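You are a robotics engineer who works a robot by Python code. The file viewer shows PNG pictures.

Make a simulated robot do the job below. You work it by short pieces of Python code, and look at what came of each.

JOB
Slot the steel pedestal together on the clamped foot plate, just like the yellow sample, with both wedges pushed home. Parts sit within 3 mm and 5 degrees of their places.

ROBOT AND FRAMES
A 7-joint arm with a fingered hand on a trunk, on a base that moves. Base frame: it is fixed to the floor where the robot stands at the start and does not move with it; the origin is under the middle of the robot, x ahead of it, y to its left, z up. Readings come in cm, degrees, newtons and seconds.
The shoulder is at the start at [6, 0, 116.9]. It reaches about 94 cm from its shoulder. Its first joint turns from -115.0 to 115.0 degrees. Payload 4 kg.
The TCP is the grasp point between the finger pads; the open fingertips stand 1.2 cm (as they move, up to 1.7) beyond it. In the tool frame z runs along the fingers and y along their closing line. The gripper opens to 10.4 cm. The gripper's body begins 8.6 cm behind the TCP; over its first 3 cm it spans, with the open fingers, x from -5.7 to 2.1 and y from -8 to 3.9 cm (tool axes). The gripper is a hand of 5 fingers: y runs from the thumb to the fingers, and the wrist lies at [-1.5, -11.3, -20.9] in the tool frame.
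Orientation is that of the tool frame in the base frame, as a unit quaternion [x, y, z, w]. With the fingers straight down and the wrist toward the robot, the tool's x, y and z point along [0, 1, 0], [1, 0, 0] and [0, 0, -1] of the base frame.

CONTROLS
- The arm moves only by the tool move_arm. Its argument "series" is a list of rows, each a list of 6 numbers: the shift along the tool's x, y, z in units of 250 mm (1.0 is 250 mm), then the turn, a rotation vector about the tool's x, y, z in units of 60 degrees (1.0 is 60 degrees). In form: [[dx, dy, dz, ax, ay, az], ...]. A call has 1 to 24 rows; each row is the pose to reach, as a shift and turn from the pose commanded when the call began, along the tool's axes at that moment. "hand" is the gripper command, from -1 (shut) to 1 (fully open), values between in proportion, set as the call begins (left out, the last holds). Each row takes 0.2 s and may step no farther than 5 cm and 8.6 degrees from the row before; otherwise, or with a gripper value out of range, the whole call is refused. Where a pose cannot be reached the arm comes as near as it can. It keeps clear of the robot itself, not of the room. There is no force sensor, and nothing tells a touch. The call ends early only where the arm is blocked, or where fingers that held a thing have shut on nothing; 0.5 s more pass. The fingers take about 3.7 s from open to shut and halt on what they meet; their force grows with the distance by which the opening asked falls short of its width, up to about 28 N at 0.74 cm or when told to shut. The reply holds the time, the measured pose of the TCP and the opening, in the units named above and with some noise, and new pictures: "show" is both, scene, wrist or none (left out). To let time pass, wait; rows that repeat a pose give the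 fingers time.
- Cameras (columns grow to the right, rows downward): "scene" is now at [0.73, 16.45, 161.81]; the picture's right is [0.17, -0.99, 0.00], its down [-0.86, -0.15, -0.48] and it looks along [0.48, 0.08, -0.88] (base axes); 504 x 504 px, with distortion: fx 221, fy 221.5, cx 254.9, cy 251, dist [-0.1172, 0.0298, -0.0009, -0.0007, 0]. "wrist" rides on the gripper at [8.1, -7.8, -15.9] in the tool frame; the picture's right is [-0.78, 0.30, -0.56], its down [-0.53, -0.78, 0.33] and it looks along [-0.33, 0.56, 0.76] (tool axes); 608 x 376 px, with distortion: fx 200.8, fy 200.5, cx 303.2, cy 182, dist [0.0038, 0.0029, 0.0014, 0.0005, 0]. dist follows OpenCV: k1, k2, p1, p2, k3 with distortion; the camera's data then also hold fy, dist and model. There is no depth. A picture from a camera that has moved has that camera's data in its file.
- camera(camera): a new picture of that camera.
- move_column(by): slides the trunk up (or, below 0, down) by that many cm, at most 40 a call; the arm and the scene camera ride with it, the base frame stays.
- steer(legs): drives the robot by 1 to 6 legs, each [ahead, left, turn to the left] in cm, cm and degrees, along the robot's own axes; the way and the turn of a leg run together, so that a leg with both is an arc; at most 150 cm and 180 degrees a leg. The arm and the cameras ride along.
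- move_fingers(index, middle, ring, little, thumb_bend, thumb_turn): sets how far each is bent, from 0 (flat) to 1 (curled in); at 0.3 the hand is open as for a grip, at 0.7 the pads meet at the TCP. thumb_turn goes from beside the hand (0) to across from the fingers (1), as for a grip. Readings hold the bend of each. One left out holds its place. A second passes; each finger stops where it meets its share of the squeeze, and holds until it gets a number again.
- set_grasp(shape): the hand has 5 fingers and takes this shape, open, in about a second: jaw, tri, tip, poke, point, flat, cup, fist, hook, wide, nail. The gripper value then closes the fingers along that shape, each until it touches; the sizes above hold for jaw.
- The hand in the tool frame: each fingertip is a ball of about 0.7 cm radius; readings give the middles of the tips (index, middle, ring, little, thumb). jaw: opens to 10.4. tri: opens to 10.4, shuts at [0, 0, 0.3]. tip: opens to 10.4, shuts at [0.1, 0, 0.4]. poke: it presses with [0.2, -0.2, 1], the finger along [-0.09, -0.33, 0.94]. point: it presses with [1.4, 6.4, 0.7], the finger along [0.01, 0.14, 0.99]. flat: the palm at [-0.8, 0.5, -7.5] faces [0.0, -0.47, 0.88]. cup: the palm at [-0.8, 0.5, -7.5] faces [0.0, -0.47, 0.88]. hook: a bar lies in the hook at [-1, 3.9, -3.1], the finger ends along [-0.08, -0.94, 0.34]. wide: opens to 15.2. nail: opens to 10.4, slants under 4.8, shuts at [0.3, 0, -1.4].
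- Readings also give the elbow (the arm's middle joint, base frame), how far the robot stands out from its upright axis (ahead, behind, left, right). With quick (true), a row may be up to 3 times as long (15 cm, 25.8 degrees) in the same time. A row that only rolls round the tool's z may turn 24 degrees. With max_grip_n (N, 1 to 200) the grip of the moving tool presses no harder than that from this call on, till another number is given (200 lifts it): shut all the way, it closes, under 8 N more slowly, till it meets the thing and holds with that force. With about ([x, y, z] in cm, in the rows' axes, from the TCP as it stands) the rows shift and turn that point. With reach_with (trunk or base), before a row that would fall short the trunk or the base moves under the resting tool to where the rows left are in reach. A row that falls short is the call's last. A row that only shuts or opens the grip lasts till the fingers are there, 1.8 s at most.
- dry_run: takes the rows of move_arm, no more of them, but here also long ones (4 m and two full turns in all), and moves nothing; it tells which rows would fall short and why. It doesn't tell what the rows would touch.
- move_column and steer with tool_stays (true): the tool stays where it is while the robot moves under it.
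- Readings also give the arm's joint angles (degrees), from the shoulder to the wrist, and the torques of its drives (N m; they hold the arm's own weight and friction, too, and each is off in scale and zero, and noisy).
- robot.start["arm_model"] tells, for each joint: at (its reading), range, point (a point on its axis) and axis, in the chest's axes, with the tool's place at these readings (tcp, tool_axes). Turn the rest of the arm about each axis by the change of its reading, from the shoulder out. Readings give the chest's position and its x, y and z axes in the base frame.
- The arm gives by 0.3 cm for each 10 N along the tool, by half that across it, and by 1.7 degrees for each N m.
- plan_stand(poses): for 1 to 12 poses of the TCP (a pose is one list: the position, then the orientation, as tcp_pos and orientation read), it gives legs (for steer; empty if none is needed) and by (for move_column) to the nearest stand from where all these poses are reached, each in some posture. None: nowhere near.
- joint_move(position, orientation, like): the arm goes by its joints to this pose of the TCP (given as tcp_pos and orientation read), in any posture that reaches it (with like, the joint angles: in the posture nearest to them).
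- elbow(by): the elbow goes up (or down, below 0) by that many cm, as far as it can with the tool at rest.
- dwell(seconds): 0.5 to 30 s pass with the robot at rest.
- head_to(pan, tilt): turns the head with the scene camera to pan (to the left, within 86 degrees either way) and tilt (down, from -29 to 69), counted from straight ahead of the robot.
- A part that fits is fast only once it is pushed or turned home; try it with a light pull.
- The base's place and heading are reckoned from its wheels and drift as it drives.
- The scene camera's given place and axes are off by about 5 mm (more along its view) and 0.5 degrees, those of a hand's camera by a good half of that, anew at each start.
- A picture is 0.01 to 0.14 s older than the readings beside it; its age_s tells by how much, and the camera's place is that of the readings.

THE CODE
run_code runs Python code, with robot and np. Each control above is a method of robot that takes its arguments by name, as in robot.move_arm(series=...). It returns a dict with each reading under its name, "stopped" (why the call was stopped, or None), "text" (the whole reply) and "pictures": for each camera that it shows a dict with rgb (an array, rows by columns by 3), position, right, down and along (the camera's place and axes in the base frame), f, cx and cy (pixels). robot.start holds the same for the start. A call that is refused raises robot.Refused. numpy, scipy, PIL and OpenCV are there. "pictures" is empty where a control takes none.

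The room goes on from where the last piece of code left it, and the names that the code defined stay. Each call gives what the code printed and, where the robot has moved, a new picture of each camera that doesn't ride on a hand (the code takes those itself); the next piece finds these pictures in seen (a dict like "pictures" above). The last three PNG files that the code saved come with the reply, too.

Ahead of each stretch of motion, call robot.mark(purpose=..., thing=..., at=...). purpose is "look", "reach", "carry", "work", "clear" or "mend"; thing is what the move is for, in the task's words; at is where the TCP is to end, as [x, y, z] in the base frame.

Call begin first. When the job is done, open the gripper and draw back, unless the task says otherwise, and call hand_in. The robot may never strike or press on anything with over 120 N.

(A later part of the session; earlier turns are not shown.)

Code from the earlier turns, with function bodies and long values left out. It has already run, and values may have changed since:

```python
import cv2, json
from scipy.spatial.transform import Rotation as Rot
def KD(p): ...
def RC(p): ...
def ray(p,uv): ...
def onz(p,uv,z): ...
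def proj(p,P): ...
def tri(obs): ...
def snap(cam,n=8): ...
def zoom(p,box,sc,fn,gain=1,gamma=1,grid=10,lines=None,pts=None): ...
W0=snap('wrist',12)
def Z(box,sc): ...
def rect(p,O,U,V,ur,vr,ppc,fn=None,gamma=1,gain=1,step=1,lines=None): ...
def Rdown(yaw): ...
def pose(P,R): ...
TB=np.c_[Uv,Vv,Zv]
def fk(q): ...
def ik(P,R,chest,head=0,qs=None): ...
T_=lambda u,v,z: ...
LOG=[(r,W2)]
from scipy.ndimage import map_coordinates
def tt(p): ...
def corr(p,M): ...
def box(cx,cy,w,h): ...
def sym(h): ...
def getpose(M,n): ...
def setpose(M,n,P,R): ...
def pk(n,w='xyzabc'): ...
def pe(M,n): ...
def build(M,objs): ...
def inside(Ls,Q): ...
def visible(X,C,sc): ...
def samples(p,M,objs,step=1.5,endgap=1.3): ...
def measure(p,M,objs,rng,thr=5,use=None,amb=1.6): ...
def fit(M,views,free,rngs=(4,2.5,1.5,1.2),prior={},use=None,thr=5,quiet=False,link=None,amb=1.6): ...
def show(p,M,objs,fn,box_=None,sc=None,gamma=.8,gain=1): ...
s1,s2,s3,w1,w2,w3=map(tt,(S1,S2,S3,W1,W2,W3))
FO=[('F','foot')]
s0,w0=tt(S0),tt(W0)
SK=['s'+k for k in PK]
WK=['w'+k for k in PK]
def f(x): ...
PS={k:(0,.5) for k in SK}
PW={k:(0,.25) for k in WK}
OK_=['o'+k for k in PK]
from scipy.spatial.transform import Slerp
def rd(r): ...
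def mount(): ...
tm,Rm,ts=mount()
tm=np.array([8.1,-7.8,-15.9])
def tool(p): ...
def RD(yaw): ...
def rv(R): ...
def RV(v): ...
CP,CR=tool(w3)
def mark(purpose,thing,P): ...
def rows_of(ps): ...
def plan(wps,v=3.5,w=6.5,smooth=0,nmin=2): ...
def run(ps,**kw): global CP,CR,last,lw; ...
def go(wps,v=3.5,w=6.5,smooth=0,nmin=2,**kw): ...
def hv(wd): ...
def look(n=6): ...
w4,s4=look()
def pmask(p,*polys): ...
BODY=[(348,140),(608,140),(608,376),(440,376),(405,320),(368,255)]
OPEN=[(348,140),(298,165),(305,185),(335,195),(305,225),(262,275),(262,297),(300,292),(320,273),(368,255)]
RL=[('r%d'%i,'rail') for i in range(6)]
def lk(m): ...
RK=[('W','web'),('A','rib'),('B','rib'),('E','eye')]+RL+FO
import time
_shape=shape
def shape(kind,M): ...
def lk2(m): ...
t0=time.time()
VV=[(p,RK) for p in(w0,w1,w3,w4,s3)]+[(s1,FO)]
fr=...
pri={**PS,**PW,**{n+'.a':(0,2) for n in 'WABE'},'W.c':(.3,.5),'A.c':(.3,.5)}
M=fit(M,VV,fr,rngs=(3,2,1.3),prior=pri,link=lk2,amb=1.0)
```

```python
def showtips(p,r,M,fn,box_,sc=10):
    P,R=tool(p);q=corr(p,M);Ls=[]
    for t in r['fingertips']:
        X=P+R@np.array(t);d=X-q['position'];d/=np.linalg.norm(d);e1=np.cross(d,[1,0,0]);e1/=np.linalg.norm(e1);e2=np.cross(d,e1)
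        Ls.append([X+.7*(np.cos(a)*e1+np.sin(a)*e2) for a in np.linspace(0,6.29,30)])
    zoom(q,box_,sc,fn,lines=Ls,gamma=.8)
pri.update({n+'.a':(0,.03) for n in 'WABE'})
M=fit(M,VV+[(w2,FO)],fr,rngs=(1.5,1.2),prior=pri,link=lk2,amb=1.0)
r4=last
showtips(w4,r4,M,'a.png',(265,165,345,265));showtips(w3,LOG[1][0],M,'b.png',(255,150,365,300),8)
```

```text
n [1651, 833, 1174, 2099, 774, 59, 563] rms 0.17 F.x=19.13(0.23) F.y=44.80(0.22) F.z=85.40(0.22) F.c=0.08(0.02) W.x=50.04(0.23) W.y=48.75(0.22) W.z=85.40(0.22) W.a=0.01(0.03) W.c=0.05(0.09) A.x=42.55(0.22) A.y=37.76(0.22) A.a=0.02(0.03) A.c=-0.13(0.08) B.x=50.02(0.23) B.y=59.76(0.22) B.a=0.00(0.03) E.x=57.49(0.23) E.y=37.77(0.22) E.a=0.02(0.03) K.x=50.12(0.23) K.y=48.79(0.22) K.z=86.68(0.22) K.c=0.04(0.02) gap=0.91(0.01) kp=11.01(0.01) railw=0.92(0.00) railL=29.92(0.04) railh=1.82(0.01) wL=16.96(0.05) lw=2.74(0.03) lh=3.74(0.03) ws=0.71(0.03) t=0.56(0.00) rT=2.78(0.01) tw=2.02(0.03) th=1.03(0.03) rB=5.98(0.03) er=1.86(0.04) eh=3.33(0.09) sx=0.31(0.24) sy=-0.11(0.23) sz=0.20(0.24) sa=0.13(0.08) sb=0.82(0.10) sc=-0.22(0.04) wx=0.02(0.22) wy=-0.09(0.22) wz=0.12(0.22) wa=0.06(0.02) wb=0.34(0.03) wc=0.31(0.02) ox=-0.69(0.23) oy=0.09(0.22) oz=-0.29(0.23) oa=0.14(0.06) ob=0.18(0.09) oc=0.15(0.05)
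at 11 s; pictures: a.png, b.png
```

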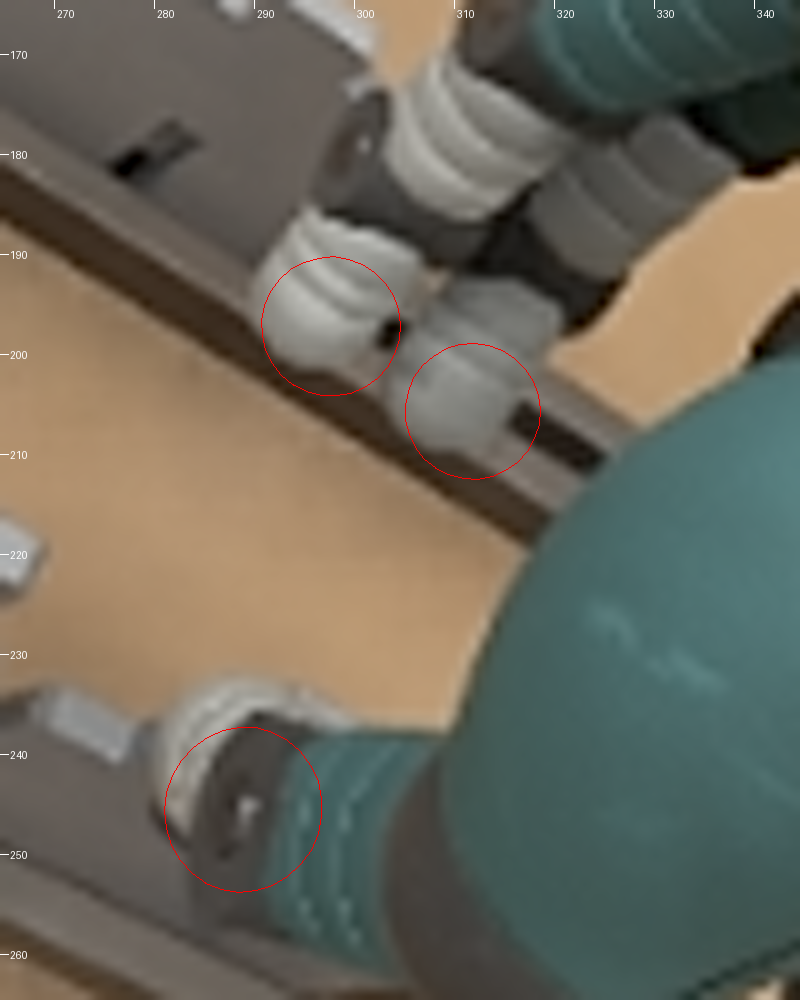

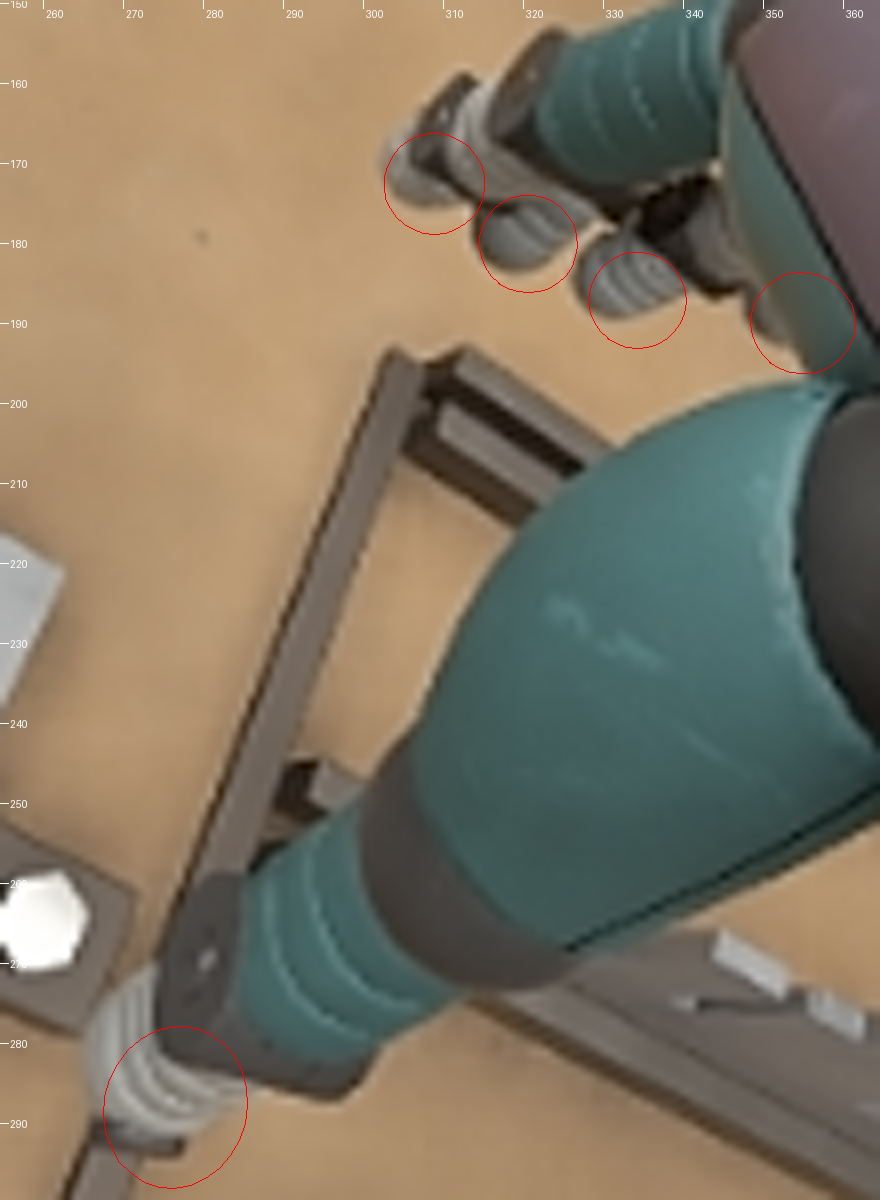

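```python
def gauge(M,dc):
    d=RC(w4).T@np.array(dc)
    for k,x in zip('xyz',dc): M['w'+k]+=x
    for k in list(M):
        if '.' in k and k[-1] in 'xyz': M[k]+=d['xyz'.index(k[-1])]
    for cam,p in(('s',s3),('o',w0)):
        for k,x in zip('xyz',RC(p)@d): M[cam+k]+=x
gauge(M,(.15,.26,0));print(pe(M,'W'),pe(M,'F'))
PW.update(wx=(.17,.06),wy=(.17,.06))
G=np.array([M['W.x'],M['W.y'],91.3])
mark('reach','web plate',G)
r=robot.move_fingers(ring=.48,little=.45);print(r['fingertips'],r['bend'],r['shape'])
go([((G[0]-.05,G[1],97.5),RD(0.05)),(G+[-.05,0,0],RD(0.05))],v=2,smooth=.5)
w5,s5=look();show(w5,M,RK,'a.png',(130,120,400,330))
print(last['fingertips'])
```

```text
[50.29 48.59 85.39  0.01  0.    0.05] [19.38 44.65 85.4   0.    0.    0.08]
[[0.89, 2.28, 0.33], [-0.93, 2.31, 0.28], [-2.69, 0.77, -2.41], [-3.86, 0.21, -3.56], [0.05, -2.44, 0.33]] [0.58, 0.58, 0.76, 0.8, 0.57, 1.0] fingers
t 14.5 cmd [50.24 48.59 91.3 ] err [ 0.09 -0.03 -0.14] rot err [0.25 0.19 0.07] w 3.28
[[0.89, 2.28, 0.33], [-0.93, 2.31, 0.28], [-2.71, 3.57, -0.1], [-3.79, 1.85, -1.5], [0.05, -2.44, 0.33]]
at 14 s; pictures: scene, a.png
```

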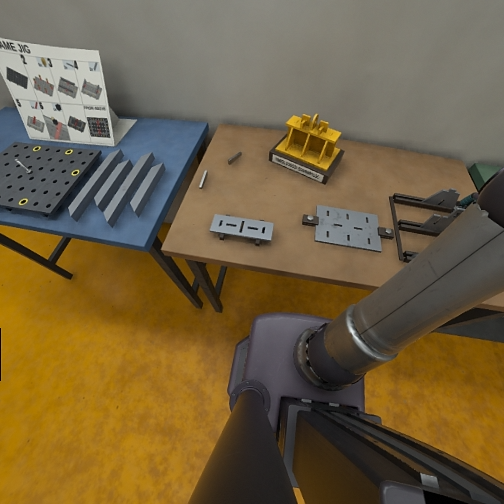

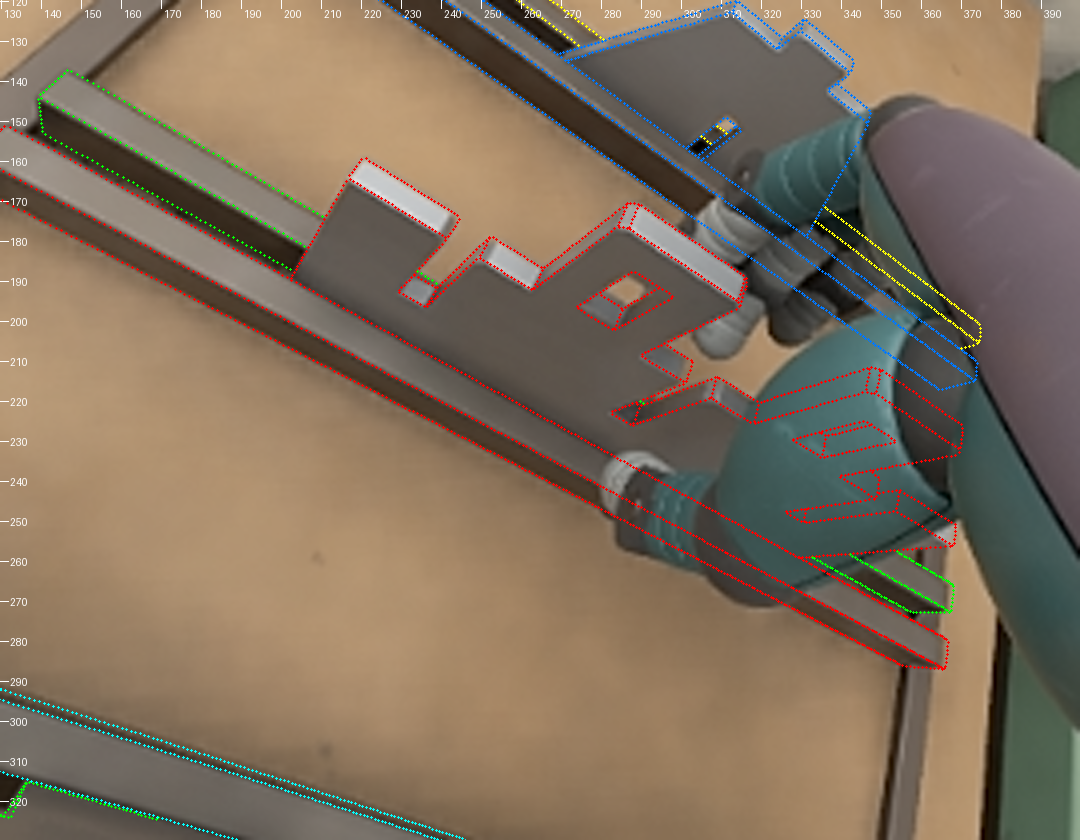

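```python
w5['mask']=w4['mask']
M=fit(M,[(w5,RK),(w4,RK)],pk('W','xyzc')+['wL','lw','lh','ws','wd','ww','wb','wtop','ch2','t'],rngs=(2,1.2),use=['W'],prior={'ch2':.1})
r=robot.move_fingers(index=.73,middle=.73,thumb_bend=.73);print(r['text'])
w6,s6=look();show(w6,M,RK[:1],'a.png',(190,140,380,290))
```

```text
n [191, 134] rms 0.14 W.x=50.36(0.02) W.y=48.65(0.02) W.z=85.27(0.04) W.c=-0.09(0.12) wL=16.97(0.04) lw=2.76(0.03) lh=3.78(0.02) ws=0.71(0.02) wd=3.46(0.06) ww=0.96(0.05) wb=0.54(0.05) wtop=5.33(230.62) ch2=0.16(0.02) t=0.56(0.01)
time_s: 15.9
tcp_pos: [69.98, 0.44, 91.25]
orientation: [0.369, 0.929, 0.002, -0.001]
gripper_width: 0.12
shape: fingers
bend: [0.71, 0.71, 0.48, 0.49, 0.72, 1.0]
fingertips: [[0.86, 0.45, 0.14], [-1.3, 0.53, 0.09], [-2.71, 3.57, -0.1], [-4.19, 3.62, -1.12], [0.09, -0.9, 0.35]]
joint angles: [39.6, 24.7, -19.8, 86.1, 47.3, 56.8, -77.4]
joint torques: [1.4, -15.32, -0.32, -7.59, 0.91, -0.18, 0.01]
elbow: [30.8, -1.43, 123.77]
trunk travel left (down, up): [-49.9, 49.1]
robot x, y, heading: [12.41, -7.83, 47.4]
stands out: [51.3, 27.6, 27.6, 43.1]
chest position: [12.53, -7.93, 91.83]
chest axes: [[0.676, 0.7369, -0.0009], [-0.7369, 0.676, 0.0003], [0.0008, 0.0004, 1.0]]
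head pan, tilt: [9.6, 61.1]
at 16 s; pictures: scene, a.png
```

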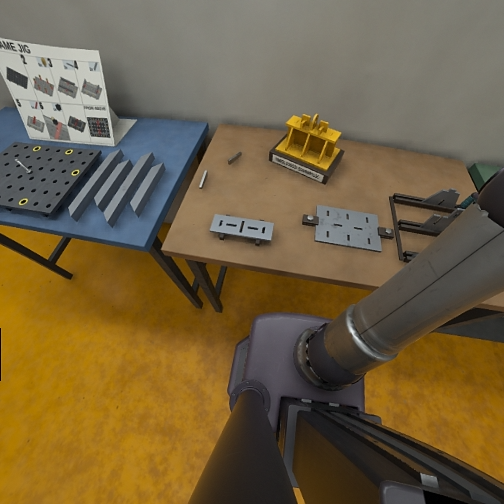

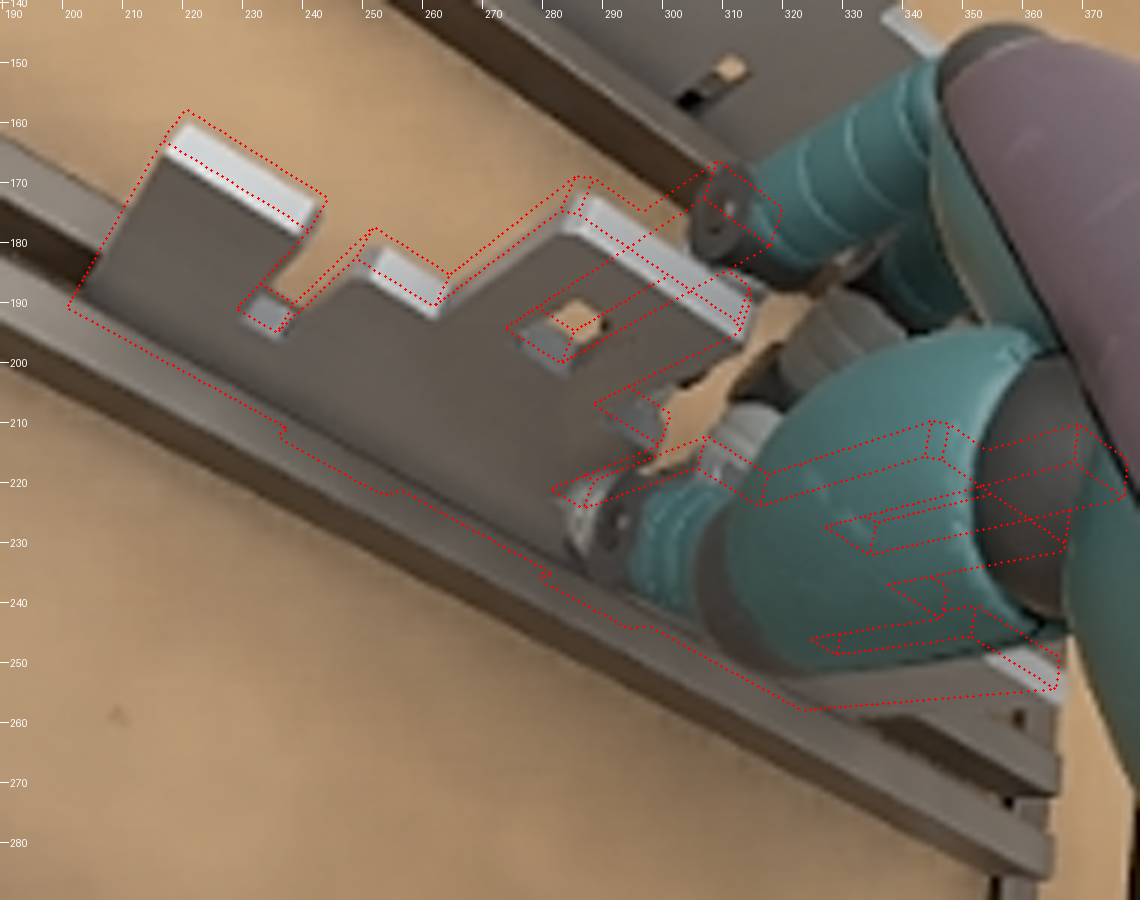

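```python
M['wtop']=2.6
CLOSED=[(348,140),(303,165),(300,178),(316,188),(312,200),(305,213),(284,216),(281,232),(290,243),(320,256),(368,250)]
pmask(w6,BODY,CLOSED)
M=fit(M,[(w6,RK)],pk('W'),rngs=(3,2,1.2),use=['W']);
def inhand(p,M,n):
    P,R=tool(p);Q,S=getpose(M,n);return R.T@(Q-P),R.T@S
def carry(p,M,n,h):
    P,R=tool(p);setpose(M,n,P+R@h[0],R@h[1])
hW=inhand(w6,M,'W');print(hW[0])
mark('carry','web plate',(M['F.x'],M['F.y'],91.3))
go([(CP+[0,0,4.2],CR)],v=1.5)
print(last['fingertips'],last['bend'],last['joint torques'])
w7,s7=look();pmask(w7,BODY,CLOSED);carry(w7,M,'W',hW);show(w7,M,RK[:1],'a.png',(180,140,380,290))
```

```text
n [236] rms 0.14 W.x=50.44(0.02) W.y=48.52(0.02) W.z=85.36(0.04) W.a=0.80(0.18) W.b=-0.06(0.15) W.c=-0.40(0.08)
[-0.06  0.11  5.92]
t 17.3 cmd [50.24 48.59 95.5 ] err [0.05 0.01 0.04] rot err [0.24 0.1  0.12] w 0.15
[[0.86, 0.45, 0.14], [-1.36, 0.44, 0.01], [-2.71, 3.57, -0.1], [-4.19, 3.62, -1.12], [0.09, -0.9, 0.35]] [0.71, 0.72, 0.48, 0.49, 0.72, 1.0] [1.24, -18.52, -0.32, -10.56, 1.46, -0.23, 0.08]
at 17 s; pictures: scene, a.png
```

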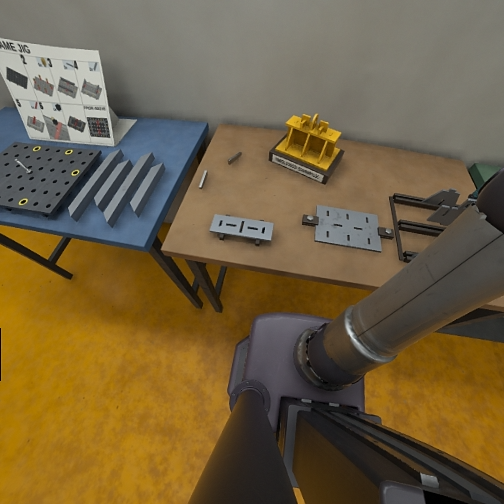

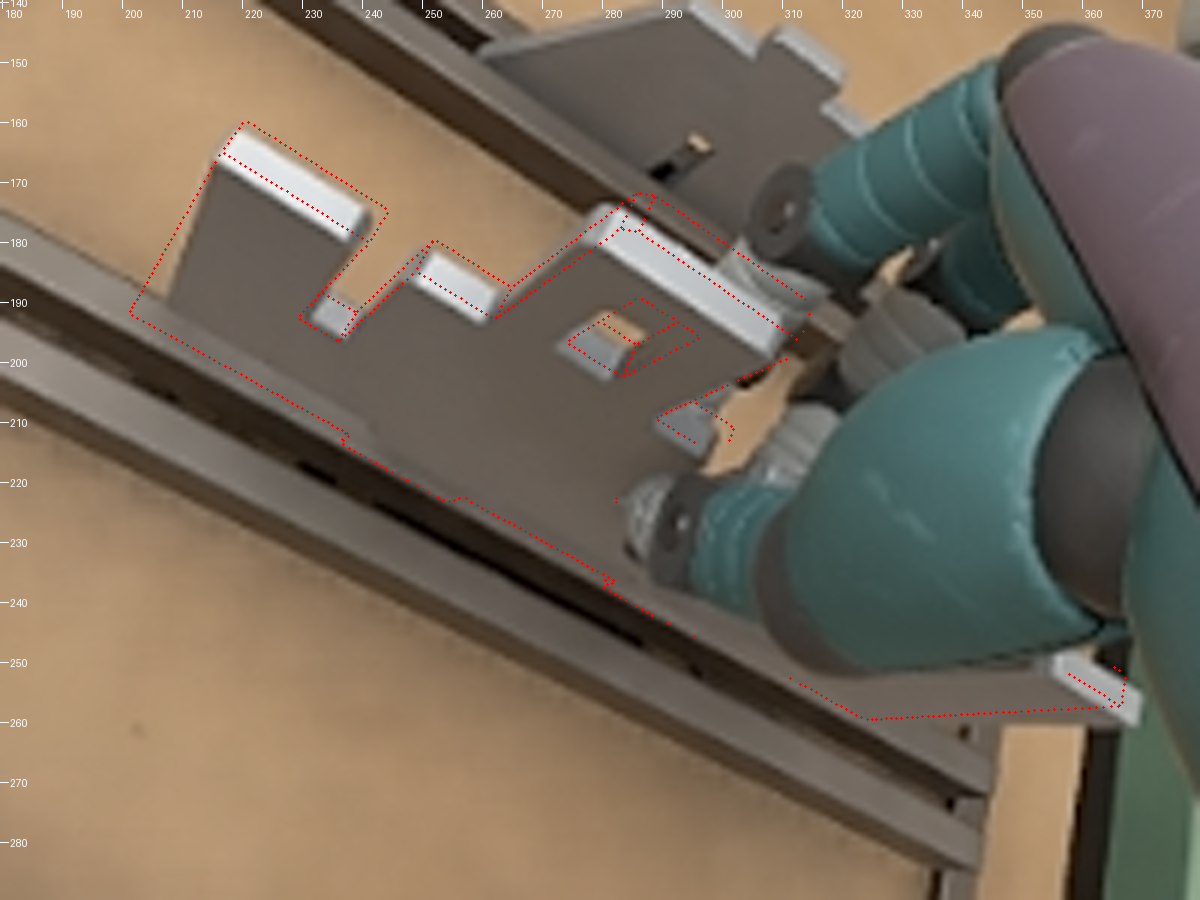

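```python
from scipy.optimize import minimize
from scipy.ndimage import gaussian_filter
def coarse(M,n,views,sig=(.4,.4,.4,4,4,4),piv=None,N=60,seed=0):
    # global search: align the part's visible edges with image gradients
    P0,R0=getpose(M,n);piv=P0 if piv is None else np.array(piv);D=[];sig=np.array(sig,float)
    for p,objs in views:
        I,F,uv,d,own=samples(p,M,objs);k=own==[o[0] for o in objs].index(n);sc=build(M,objs);A=np.vstack([o['A'] for o in sc]);B=np.vstack([o['B'] for o in sc])
        X=(A[I]+(B-A)[I]*F[:,None])[k];ang=(np.round(np.arctan2(d[k,0],-d[k,1])/np.pi*12).astype(int))%12
        a=p['rgb'].astype(np.float32);gx=cv2.Sobel(a,-1,1,0)/8;gy=cv2.Sobel(a,-1,0,1)/8;mg=np.sqrt((gx**2+gy**2).mean(2))+1e-3;Gs=[]
        for j in range(12):
            g=np.sqrt(((gx*np.cos(j*np.pi/12)+gy*np.sin(j*np.pi/12))**2).mean(2));Gs.append(np.tanh(g/14)*(g/mg)**8)
        Gs=np.array(Gs);D.append((corr(p,M),X,ang,{s:gaussian_filter(Gs,(0,s,s)) for s in(2.,.7)}))
    def cost(x,s):
        e=x*sig;c=0
        for q,X,ang,G in D:
            uv=proj(q,(X-piv)@RV(e[3:]).T+piv+e[:3]);c-=map_coordinates(G[s],[ang,uv[:,1],uv[:,0]],order=1).sum()
        return c+.3*(x*x).sum()
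    rs=np.random.RandomState(seed);c0=np.r_[np.zeros((1,6)),rs.randn(N*40,6)];c0=c0[np.argsort([cost(x,2.) for x in c0])[:N//5]];res=[]
    for x in c0:
        for s in(2.,.7): x=minimize(cost,x,args=(s,),method='BFGS',options=dict(eps=.02,maxiter=25)).x
        res.append((cost(x,.7),x))
    res.sort(key=lambda t:t[0]);e=res[0][1]*sig;M=dict(M);setpose(M,n,RV(e[3:])@(P0-piv)+piv+e[:3],RV(e[3:])@R0);print('coarse',e,[round(t[0]) for t in res[:5]]);return M
M=coarse(M,'W',[(w7,RK[:1])],piv=tool(w7)[0],sig=(.2,.2,.3,4,4,3))
M=fit(M,[(w7,RK[:1])],pk('W'),rngs=(2,1.5,1.2));hW=inhand(w7,M,'W');print(hW[0])
show(w7,M,RK[:1],'a.png',(180,140,380,290));show(s7,M,RK[:1],'b.png',(400,160,504,240))
```

```text
coarse [-0.01 -0.05 -0.07  3.61 -3.35 -1.72] [-205, -196, -196, -196, -196]
n [276] rms 0.13 W.x=50.70(0.01) W.y=49.03(0.01) W.z=89.61(0.03) W.a=4.56(0.12) W.b=-3.48(0.11) W.c=-2.27(0.06)
[-0.42  0.41  5.93]
at 17 s; pictures: a.png, b.png
```

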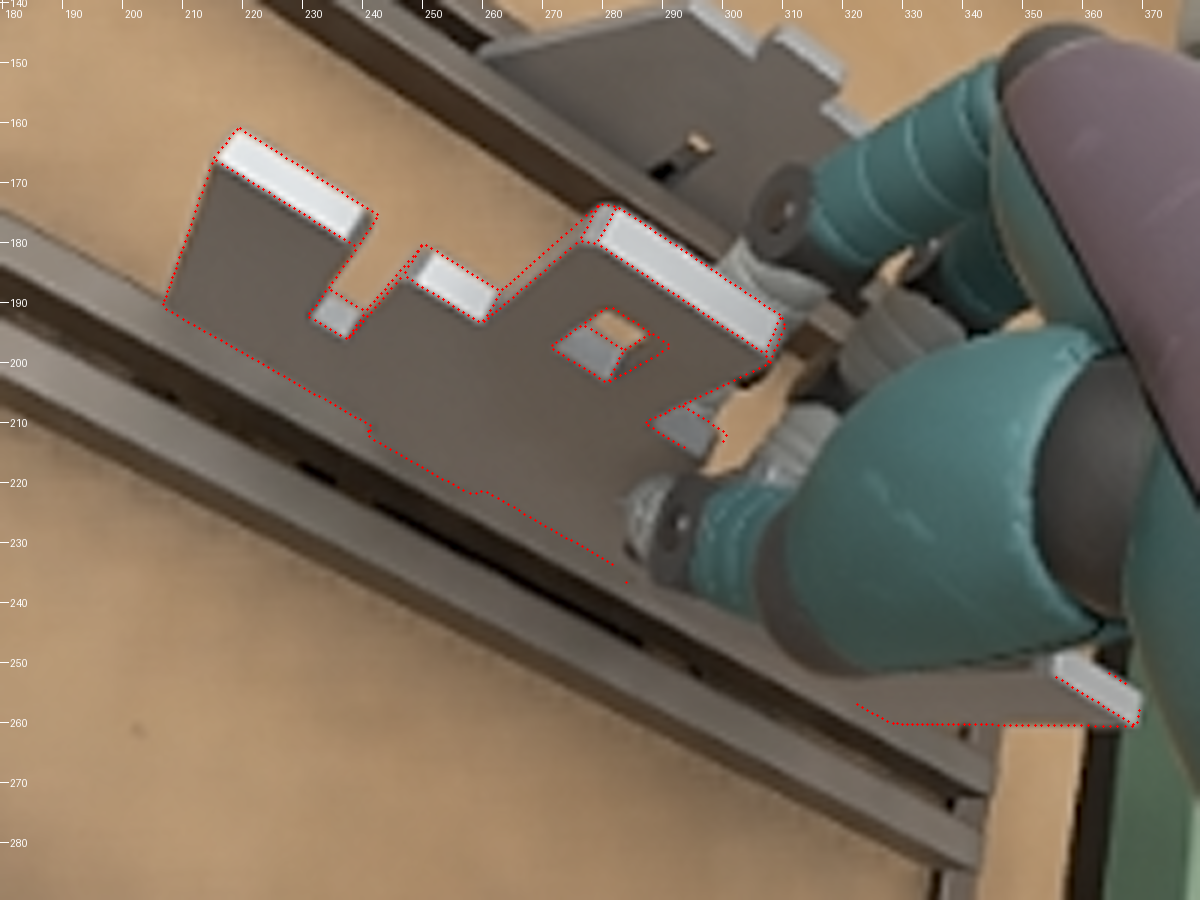

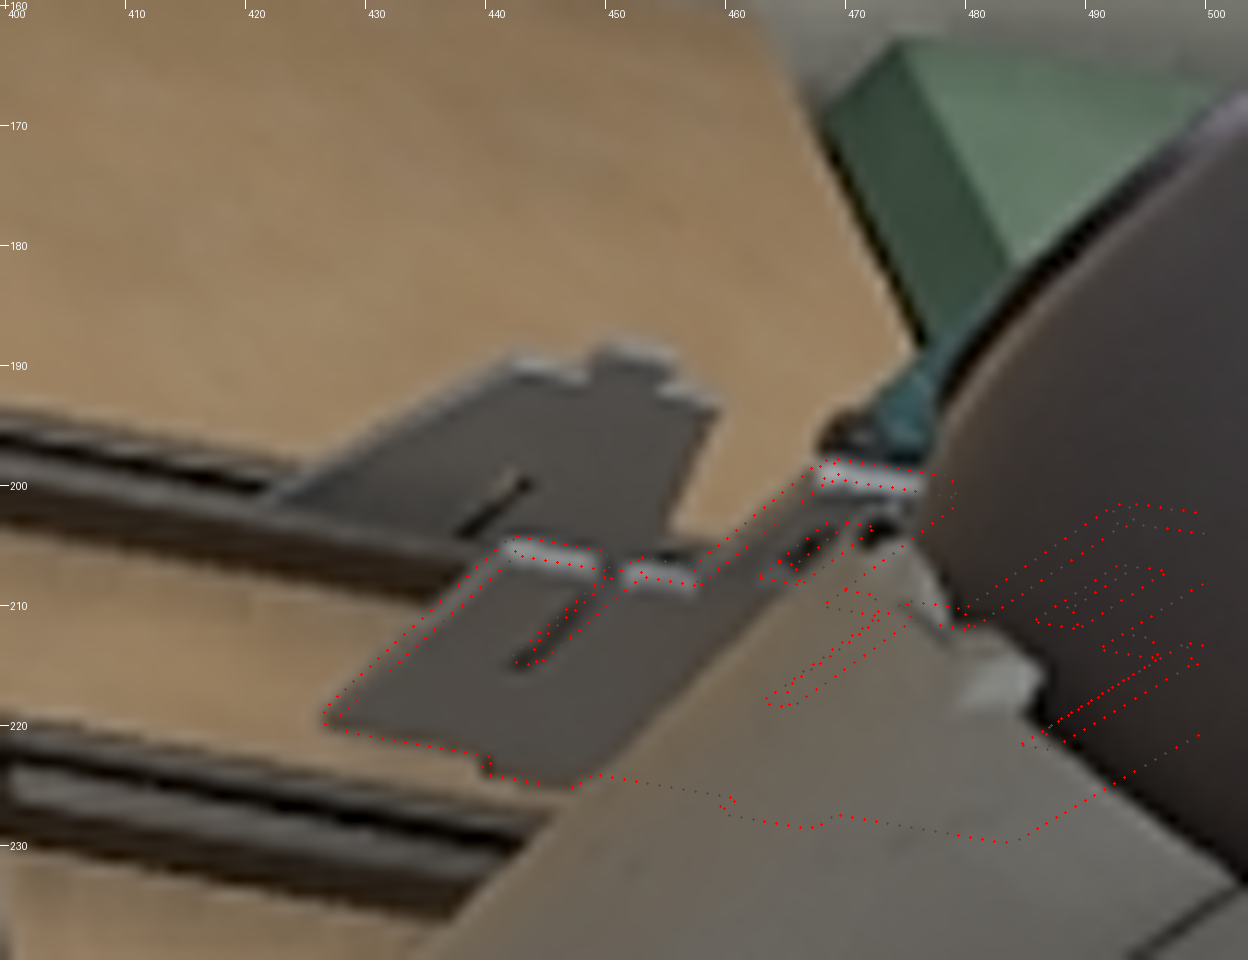

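```python
def target(h,off,yaw=0,tilt=(0,0,0)):
    FP,FR=getpose(M,'F');R=FR@RV(tilt)@RV([0,0,yaw])@h[1].T;return FP+FR@np.array(off,float)-R@h[0],R
def bias(p):
    P,R=tool(p);return P-CP,R@CR.T
def unb(t,b): return t[0]-b[0],b[1].T@t[1]
b_=bias(w7)
go([unb(target(hW,(0,0,4.2)),b_),unb(target(hW,(0,0,1.3)),b_)],v=2.5,smooth=.4)
print(last['fingertips'],last['joint torques'],last['joint angles'])
w8,s8=look();pmask(w8,BODY,CLOSED);carry(w8,M,'W',hW)
AS=[('W','web')]+FO
M=coarse(M,'W',[(w8,AS)],piv=tool(w8)[0],sig=(.1,.1,.2,2,2,2))
M=fit(M,[(w8,AS)],pk('W'),rngs=(2,1.5,1.2),use=['W'])
m=fit(M,[(w8,AS)],pk('F','xyzc'),rngs=(2,1.5,1.2),use=['F']);print(pe(M,'F'))
show(w8,M,AS,'a.png',(130,110,380,320));show(s8,M,AS,'b.png',(300,170,400,260))
```

```text
t 21.8 cmd [19.3  44.67 92.61] err [-0.01  0.08 -0.06] rot err [ 0.27 -0.05 -0.21] w 0.15
[[0.86, 0.45, 0.14], [-1.36, 0.44, 0.01], [-2.71, 3.57, -0.1], [-4.19, 3.62, -1.12], [0.09, -0.9, 0.35]] [2.0, -8.74, 0.61, -10.89, 0.82, -0.93, 0.02] [14.6, -8.9, -3.2, 119.4, 19.4, 40.6, -29.3]
coarse [-0.01  0.01 -0.04  0.61 -0.2  -0.23] [-201, -201, -200, -200, -200]
n [280] rms 0.16 W.x=19.36(0.02) W.y=44.80(0.01) W.z=86.60(0.04) W.a=0.73(0.09) W.b=-0.31(0.12) W.c=-0.50(0.07)
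n [230] rms 0.11 F.x=19.41(0.01) F.y=44.65(0.01) F.z=85.35(0.02) F.c=-0.02(0.08)
[19.38 44.65 85.4   0.    0.    0.08]
at 22 s; pictures: scene, a.png, b.png
```

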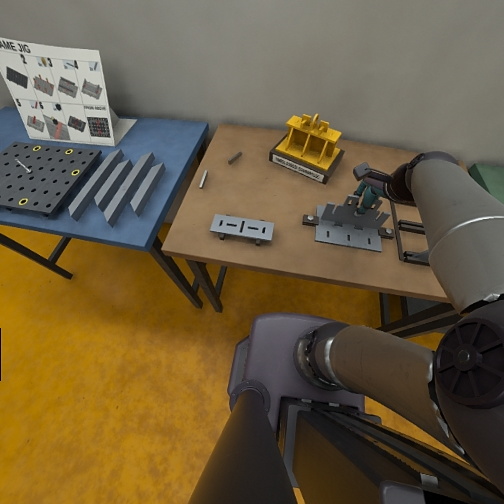

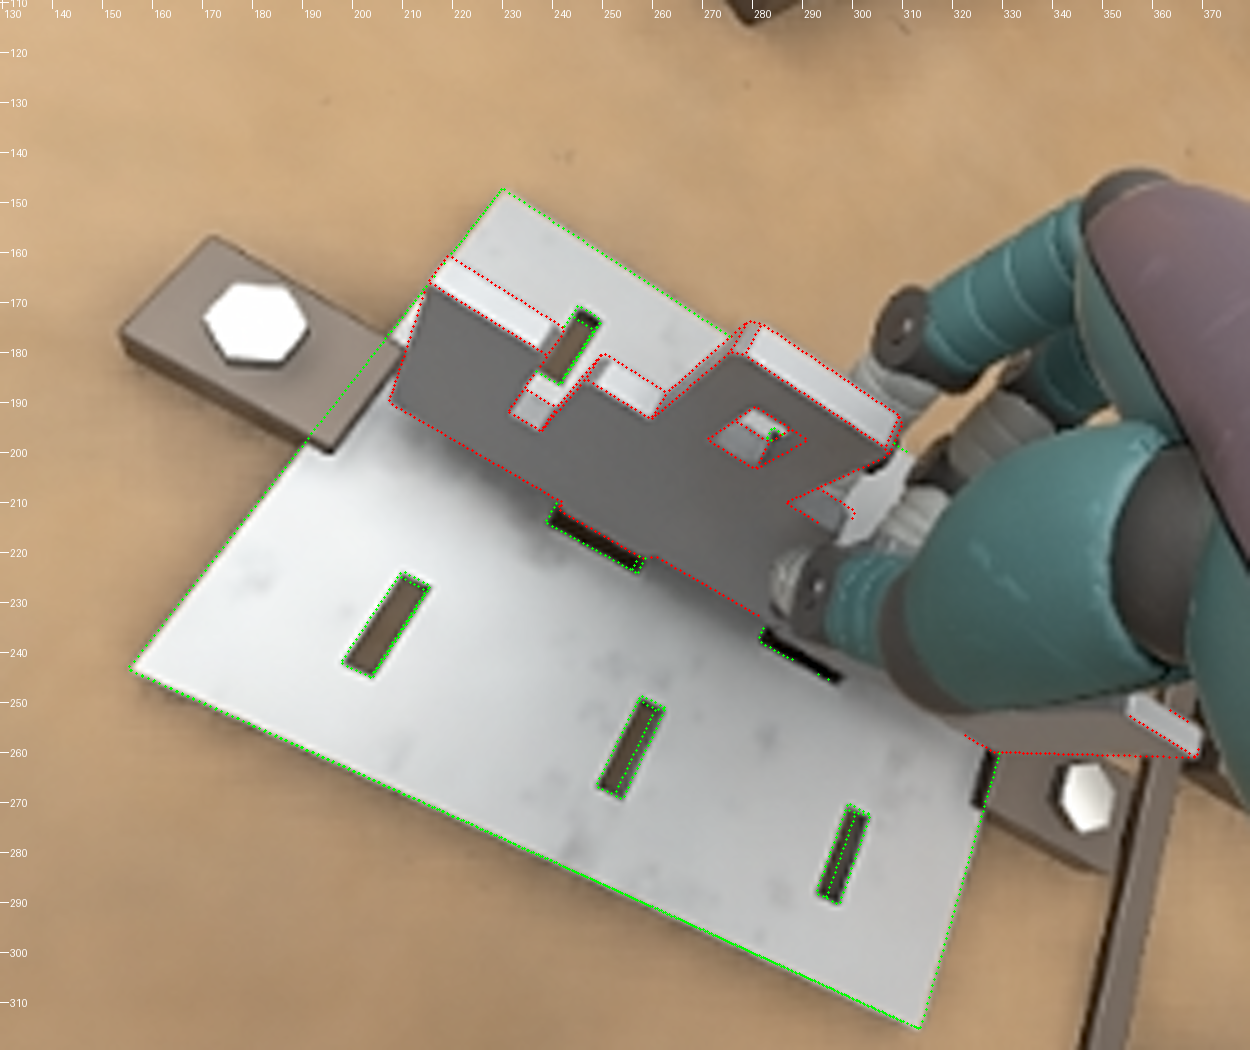

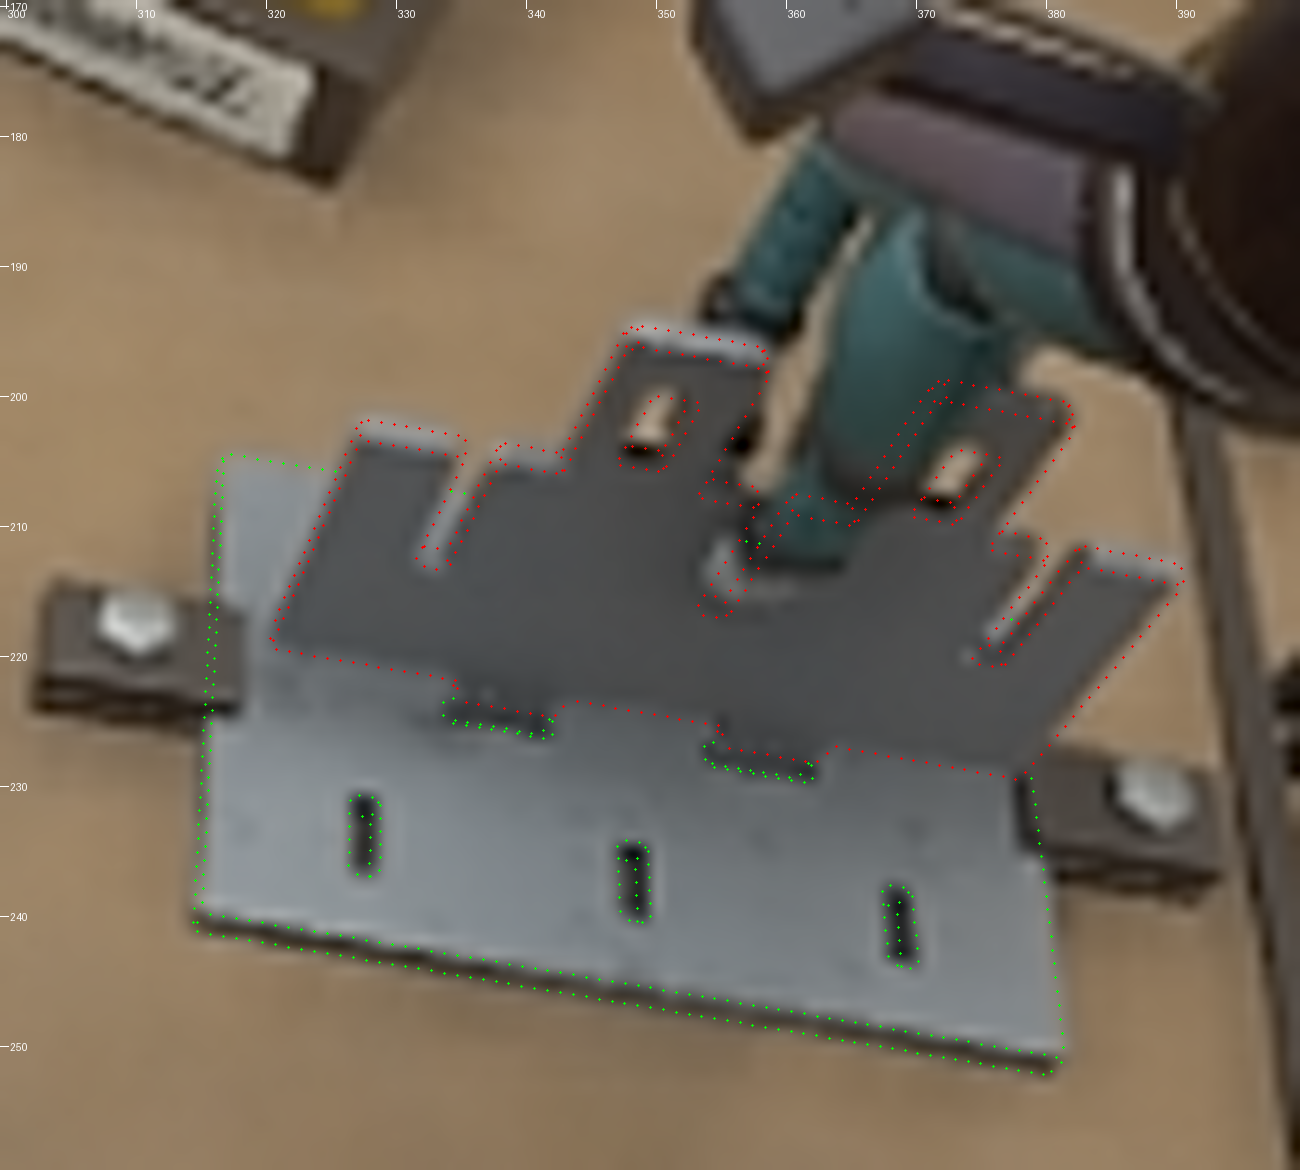

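```python
pmask(s8,[(352,150),(504,150),(504,205),(378,198),(372,206),(365,216),(353,217),(353,208),(359,200),(352,192)],[(300,212),(319,212),(319,227),(300,227)],[(376,227),(395,227),(395,240),(376,240)])
M=fit(M,[(w8,AS),(s8,AS)],pk('W')+pk('F','xyzc')+['H','tl','wt','wL','lw','lh','wtop','wb','ww','sa','sb'],rngs=(1.5,1.2),prior={'H':.1,'tl':.1,'wt':.1,'wtop':.2,'wb':.2,'ww':.1})
hW=inhand(w8,M,'W');b_=bias(w8)
go([unb(target(hW,(0,0,.85)),b_)],v=.3)
w9,s9=look();pmask(w9,BODY,CLOSED);carry(w9,M,'W',hW);print(pe(M,'W')-pe(M,'F'))
M=fit(M,[(w9,AS)],pk('W')+pk('F','xyzc'),rngs=(1.5,1.2));print(pe(M,'W')-pe(M,'F'))
show(w9,M,AS,'a.png',(195,170,335,280))
```

```text
n [511, 110] rms 0.13 W.x=19.42(0.03) W.y=44.86(0.03) W.z=86.50(0.10) W.a=0.84(0.20) W.b=-0.45(0.14) W.c=-0.55(0.07) F.x=19.45(0.02) F.y=44.67(0.01) F.z=85.36(0.02) F.c=-0.04(0.08) H=7.01(0.07) tl=0.72(0.07) wt=2.40(0.10) wL=17.04(0.06) lw=2.77(0.02) lh=3.84(0.03) wtop=2.54(0.06) wb=0.65(0.04) ww=0.95(0.04) sa=-0.00(0.03) sb=0.88(0.03)
t 22.6 cmd [19.38 44.57 92.33] err [-0.04  0.07  0.1 ] rot err [ 0.36 -0.17 -0.02] w 0.15
[-0.02 -0.01  1.02  0.09 -0.12  0.18]
n [481] rms 0.13 W.x=19.42(0.02) W.y=44.66(0.01) W.z=86.41(0.04) W.a=0.15(0.11) W.b=-0.12(0.13) W.c=0.14(0.07) F.x=19.36(0.01) F.y=44.61(0.02) F.z=85.48(0.02) F.c=0.01(0.08)
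[ 0.06  0.05  0.93  0.15 -0.12  0.13]
at 23 s; pictures: scene, a.png
```

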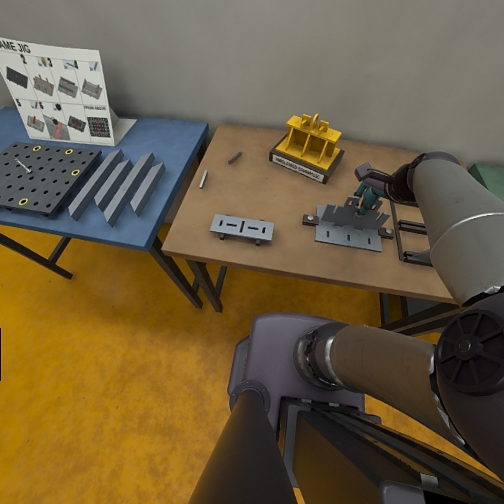

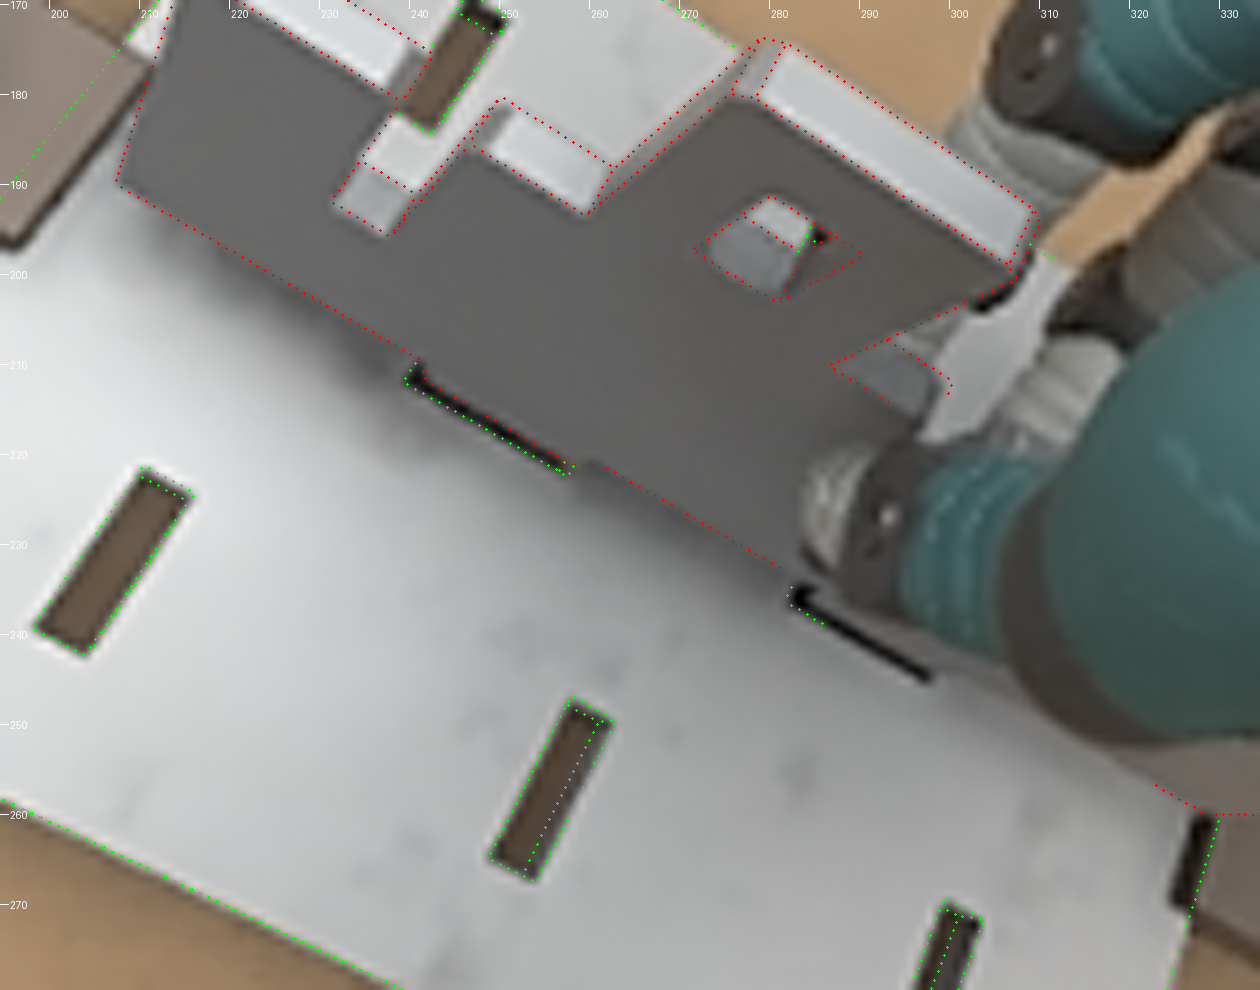

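```python
print(last['joint torques'])
P1=CP+[-.05,-.05,0]
run([(P1+[0,0,-z],CR) for z in(.03,.1,.25,.45,.65,.85,1.0)])
print(last['fingertips'],last['joint torques'])
w10,s10=look();pmask(w10,BODY,CLOSED);carry(w10,M,'W',hW)
M=fit(M,[(w10,AS)],pk('W')+pk('F','xyzc'),rngs=(3,2,1.5,1.2));print(pe(M,'W')-pe(M,'F'))
show(w10,M,AS,'a.png',(195,150,375,280))
```

```text
[1.5, -7.89, 0.16, -10.17, 0.94, -1.02, 0.02]
t 24.2 cmd [19.33 44.52 91.33] err [-0.05 -0.09  0.05] rot err [ 0.28 -0.19 -0.11] w 0.15
[[0.86, 0.45, 0.14], [-1.35, 0.42, 0.0], [-2.71, 3.57, -0.1], [-4.19, 3.62, -1.12], [0.09, -0.9, 0.35]] [1.17, -7.49, 0.89, -9.76, 1.0, -0.83, 0.07]
n [448] rms 0.14 W.x=19.40(0.02) W.y=44.46(0.02) W.z=85.35(0.05) W.a=0.31(0.14) W.b=-0.53(0.13) W.c=-0.12(0.07) F.x=19.40(0.01) F.y=44.48(0.01) F.z=85.42(0.02) F.c=-0.06(0.07)
[-0.01 -0.02 -0.07  0.31 -0.53 -0.06]
at 24 s; pictures: scene, a.png
```

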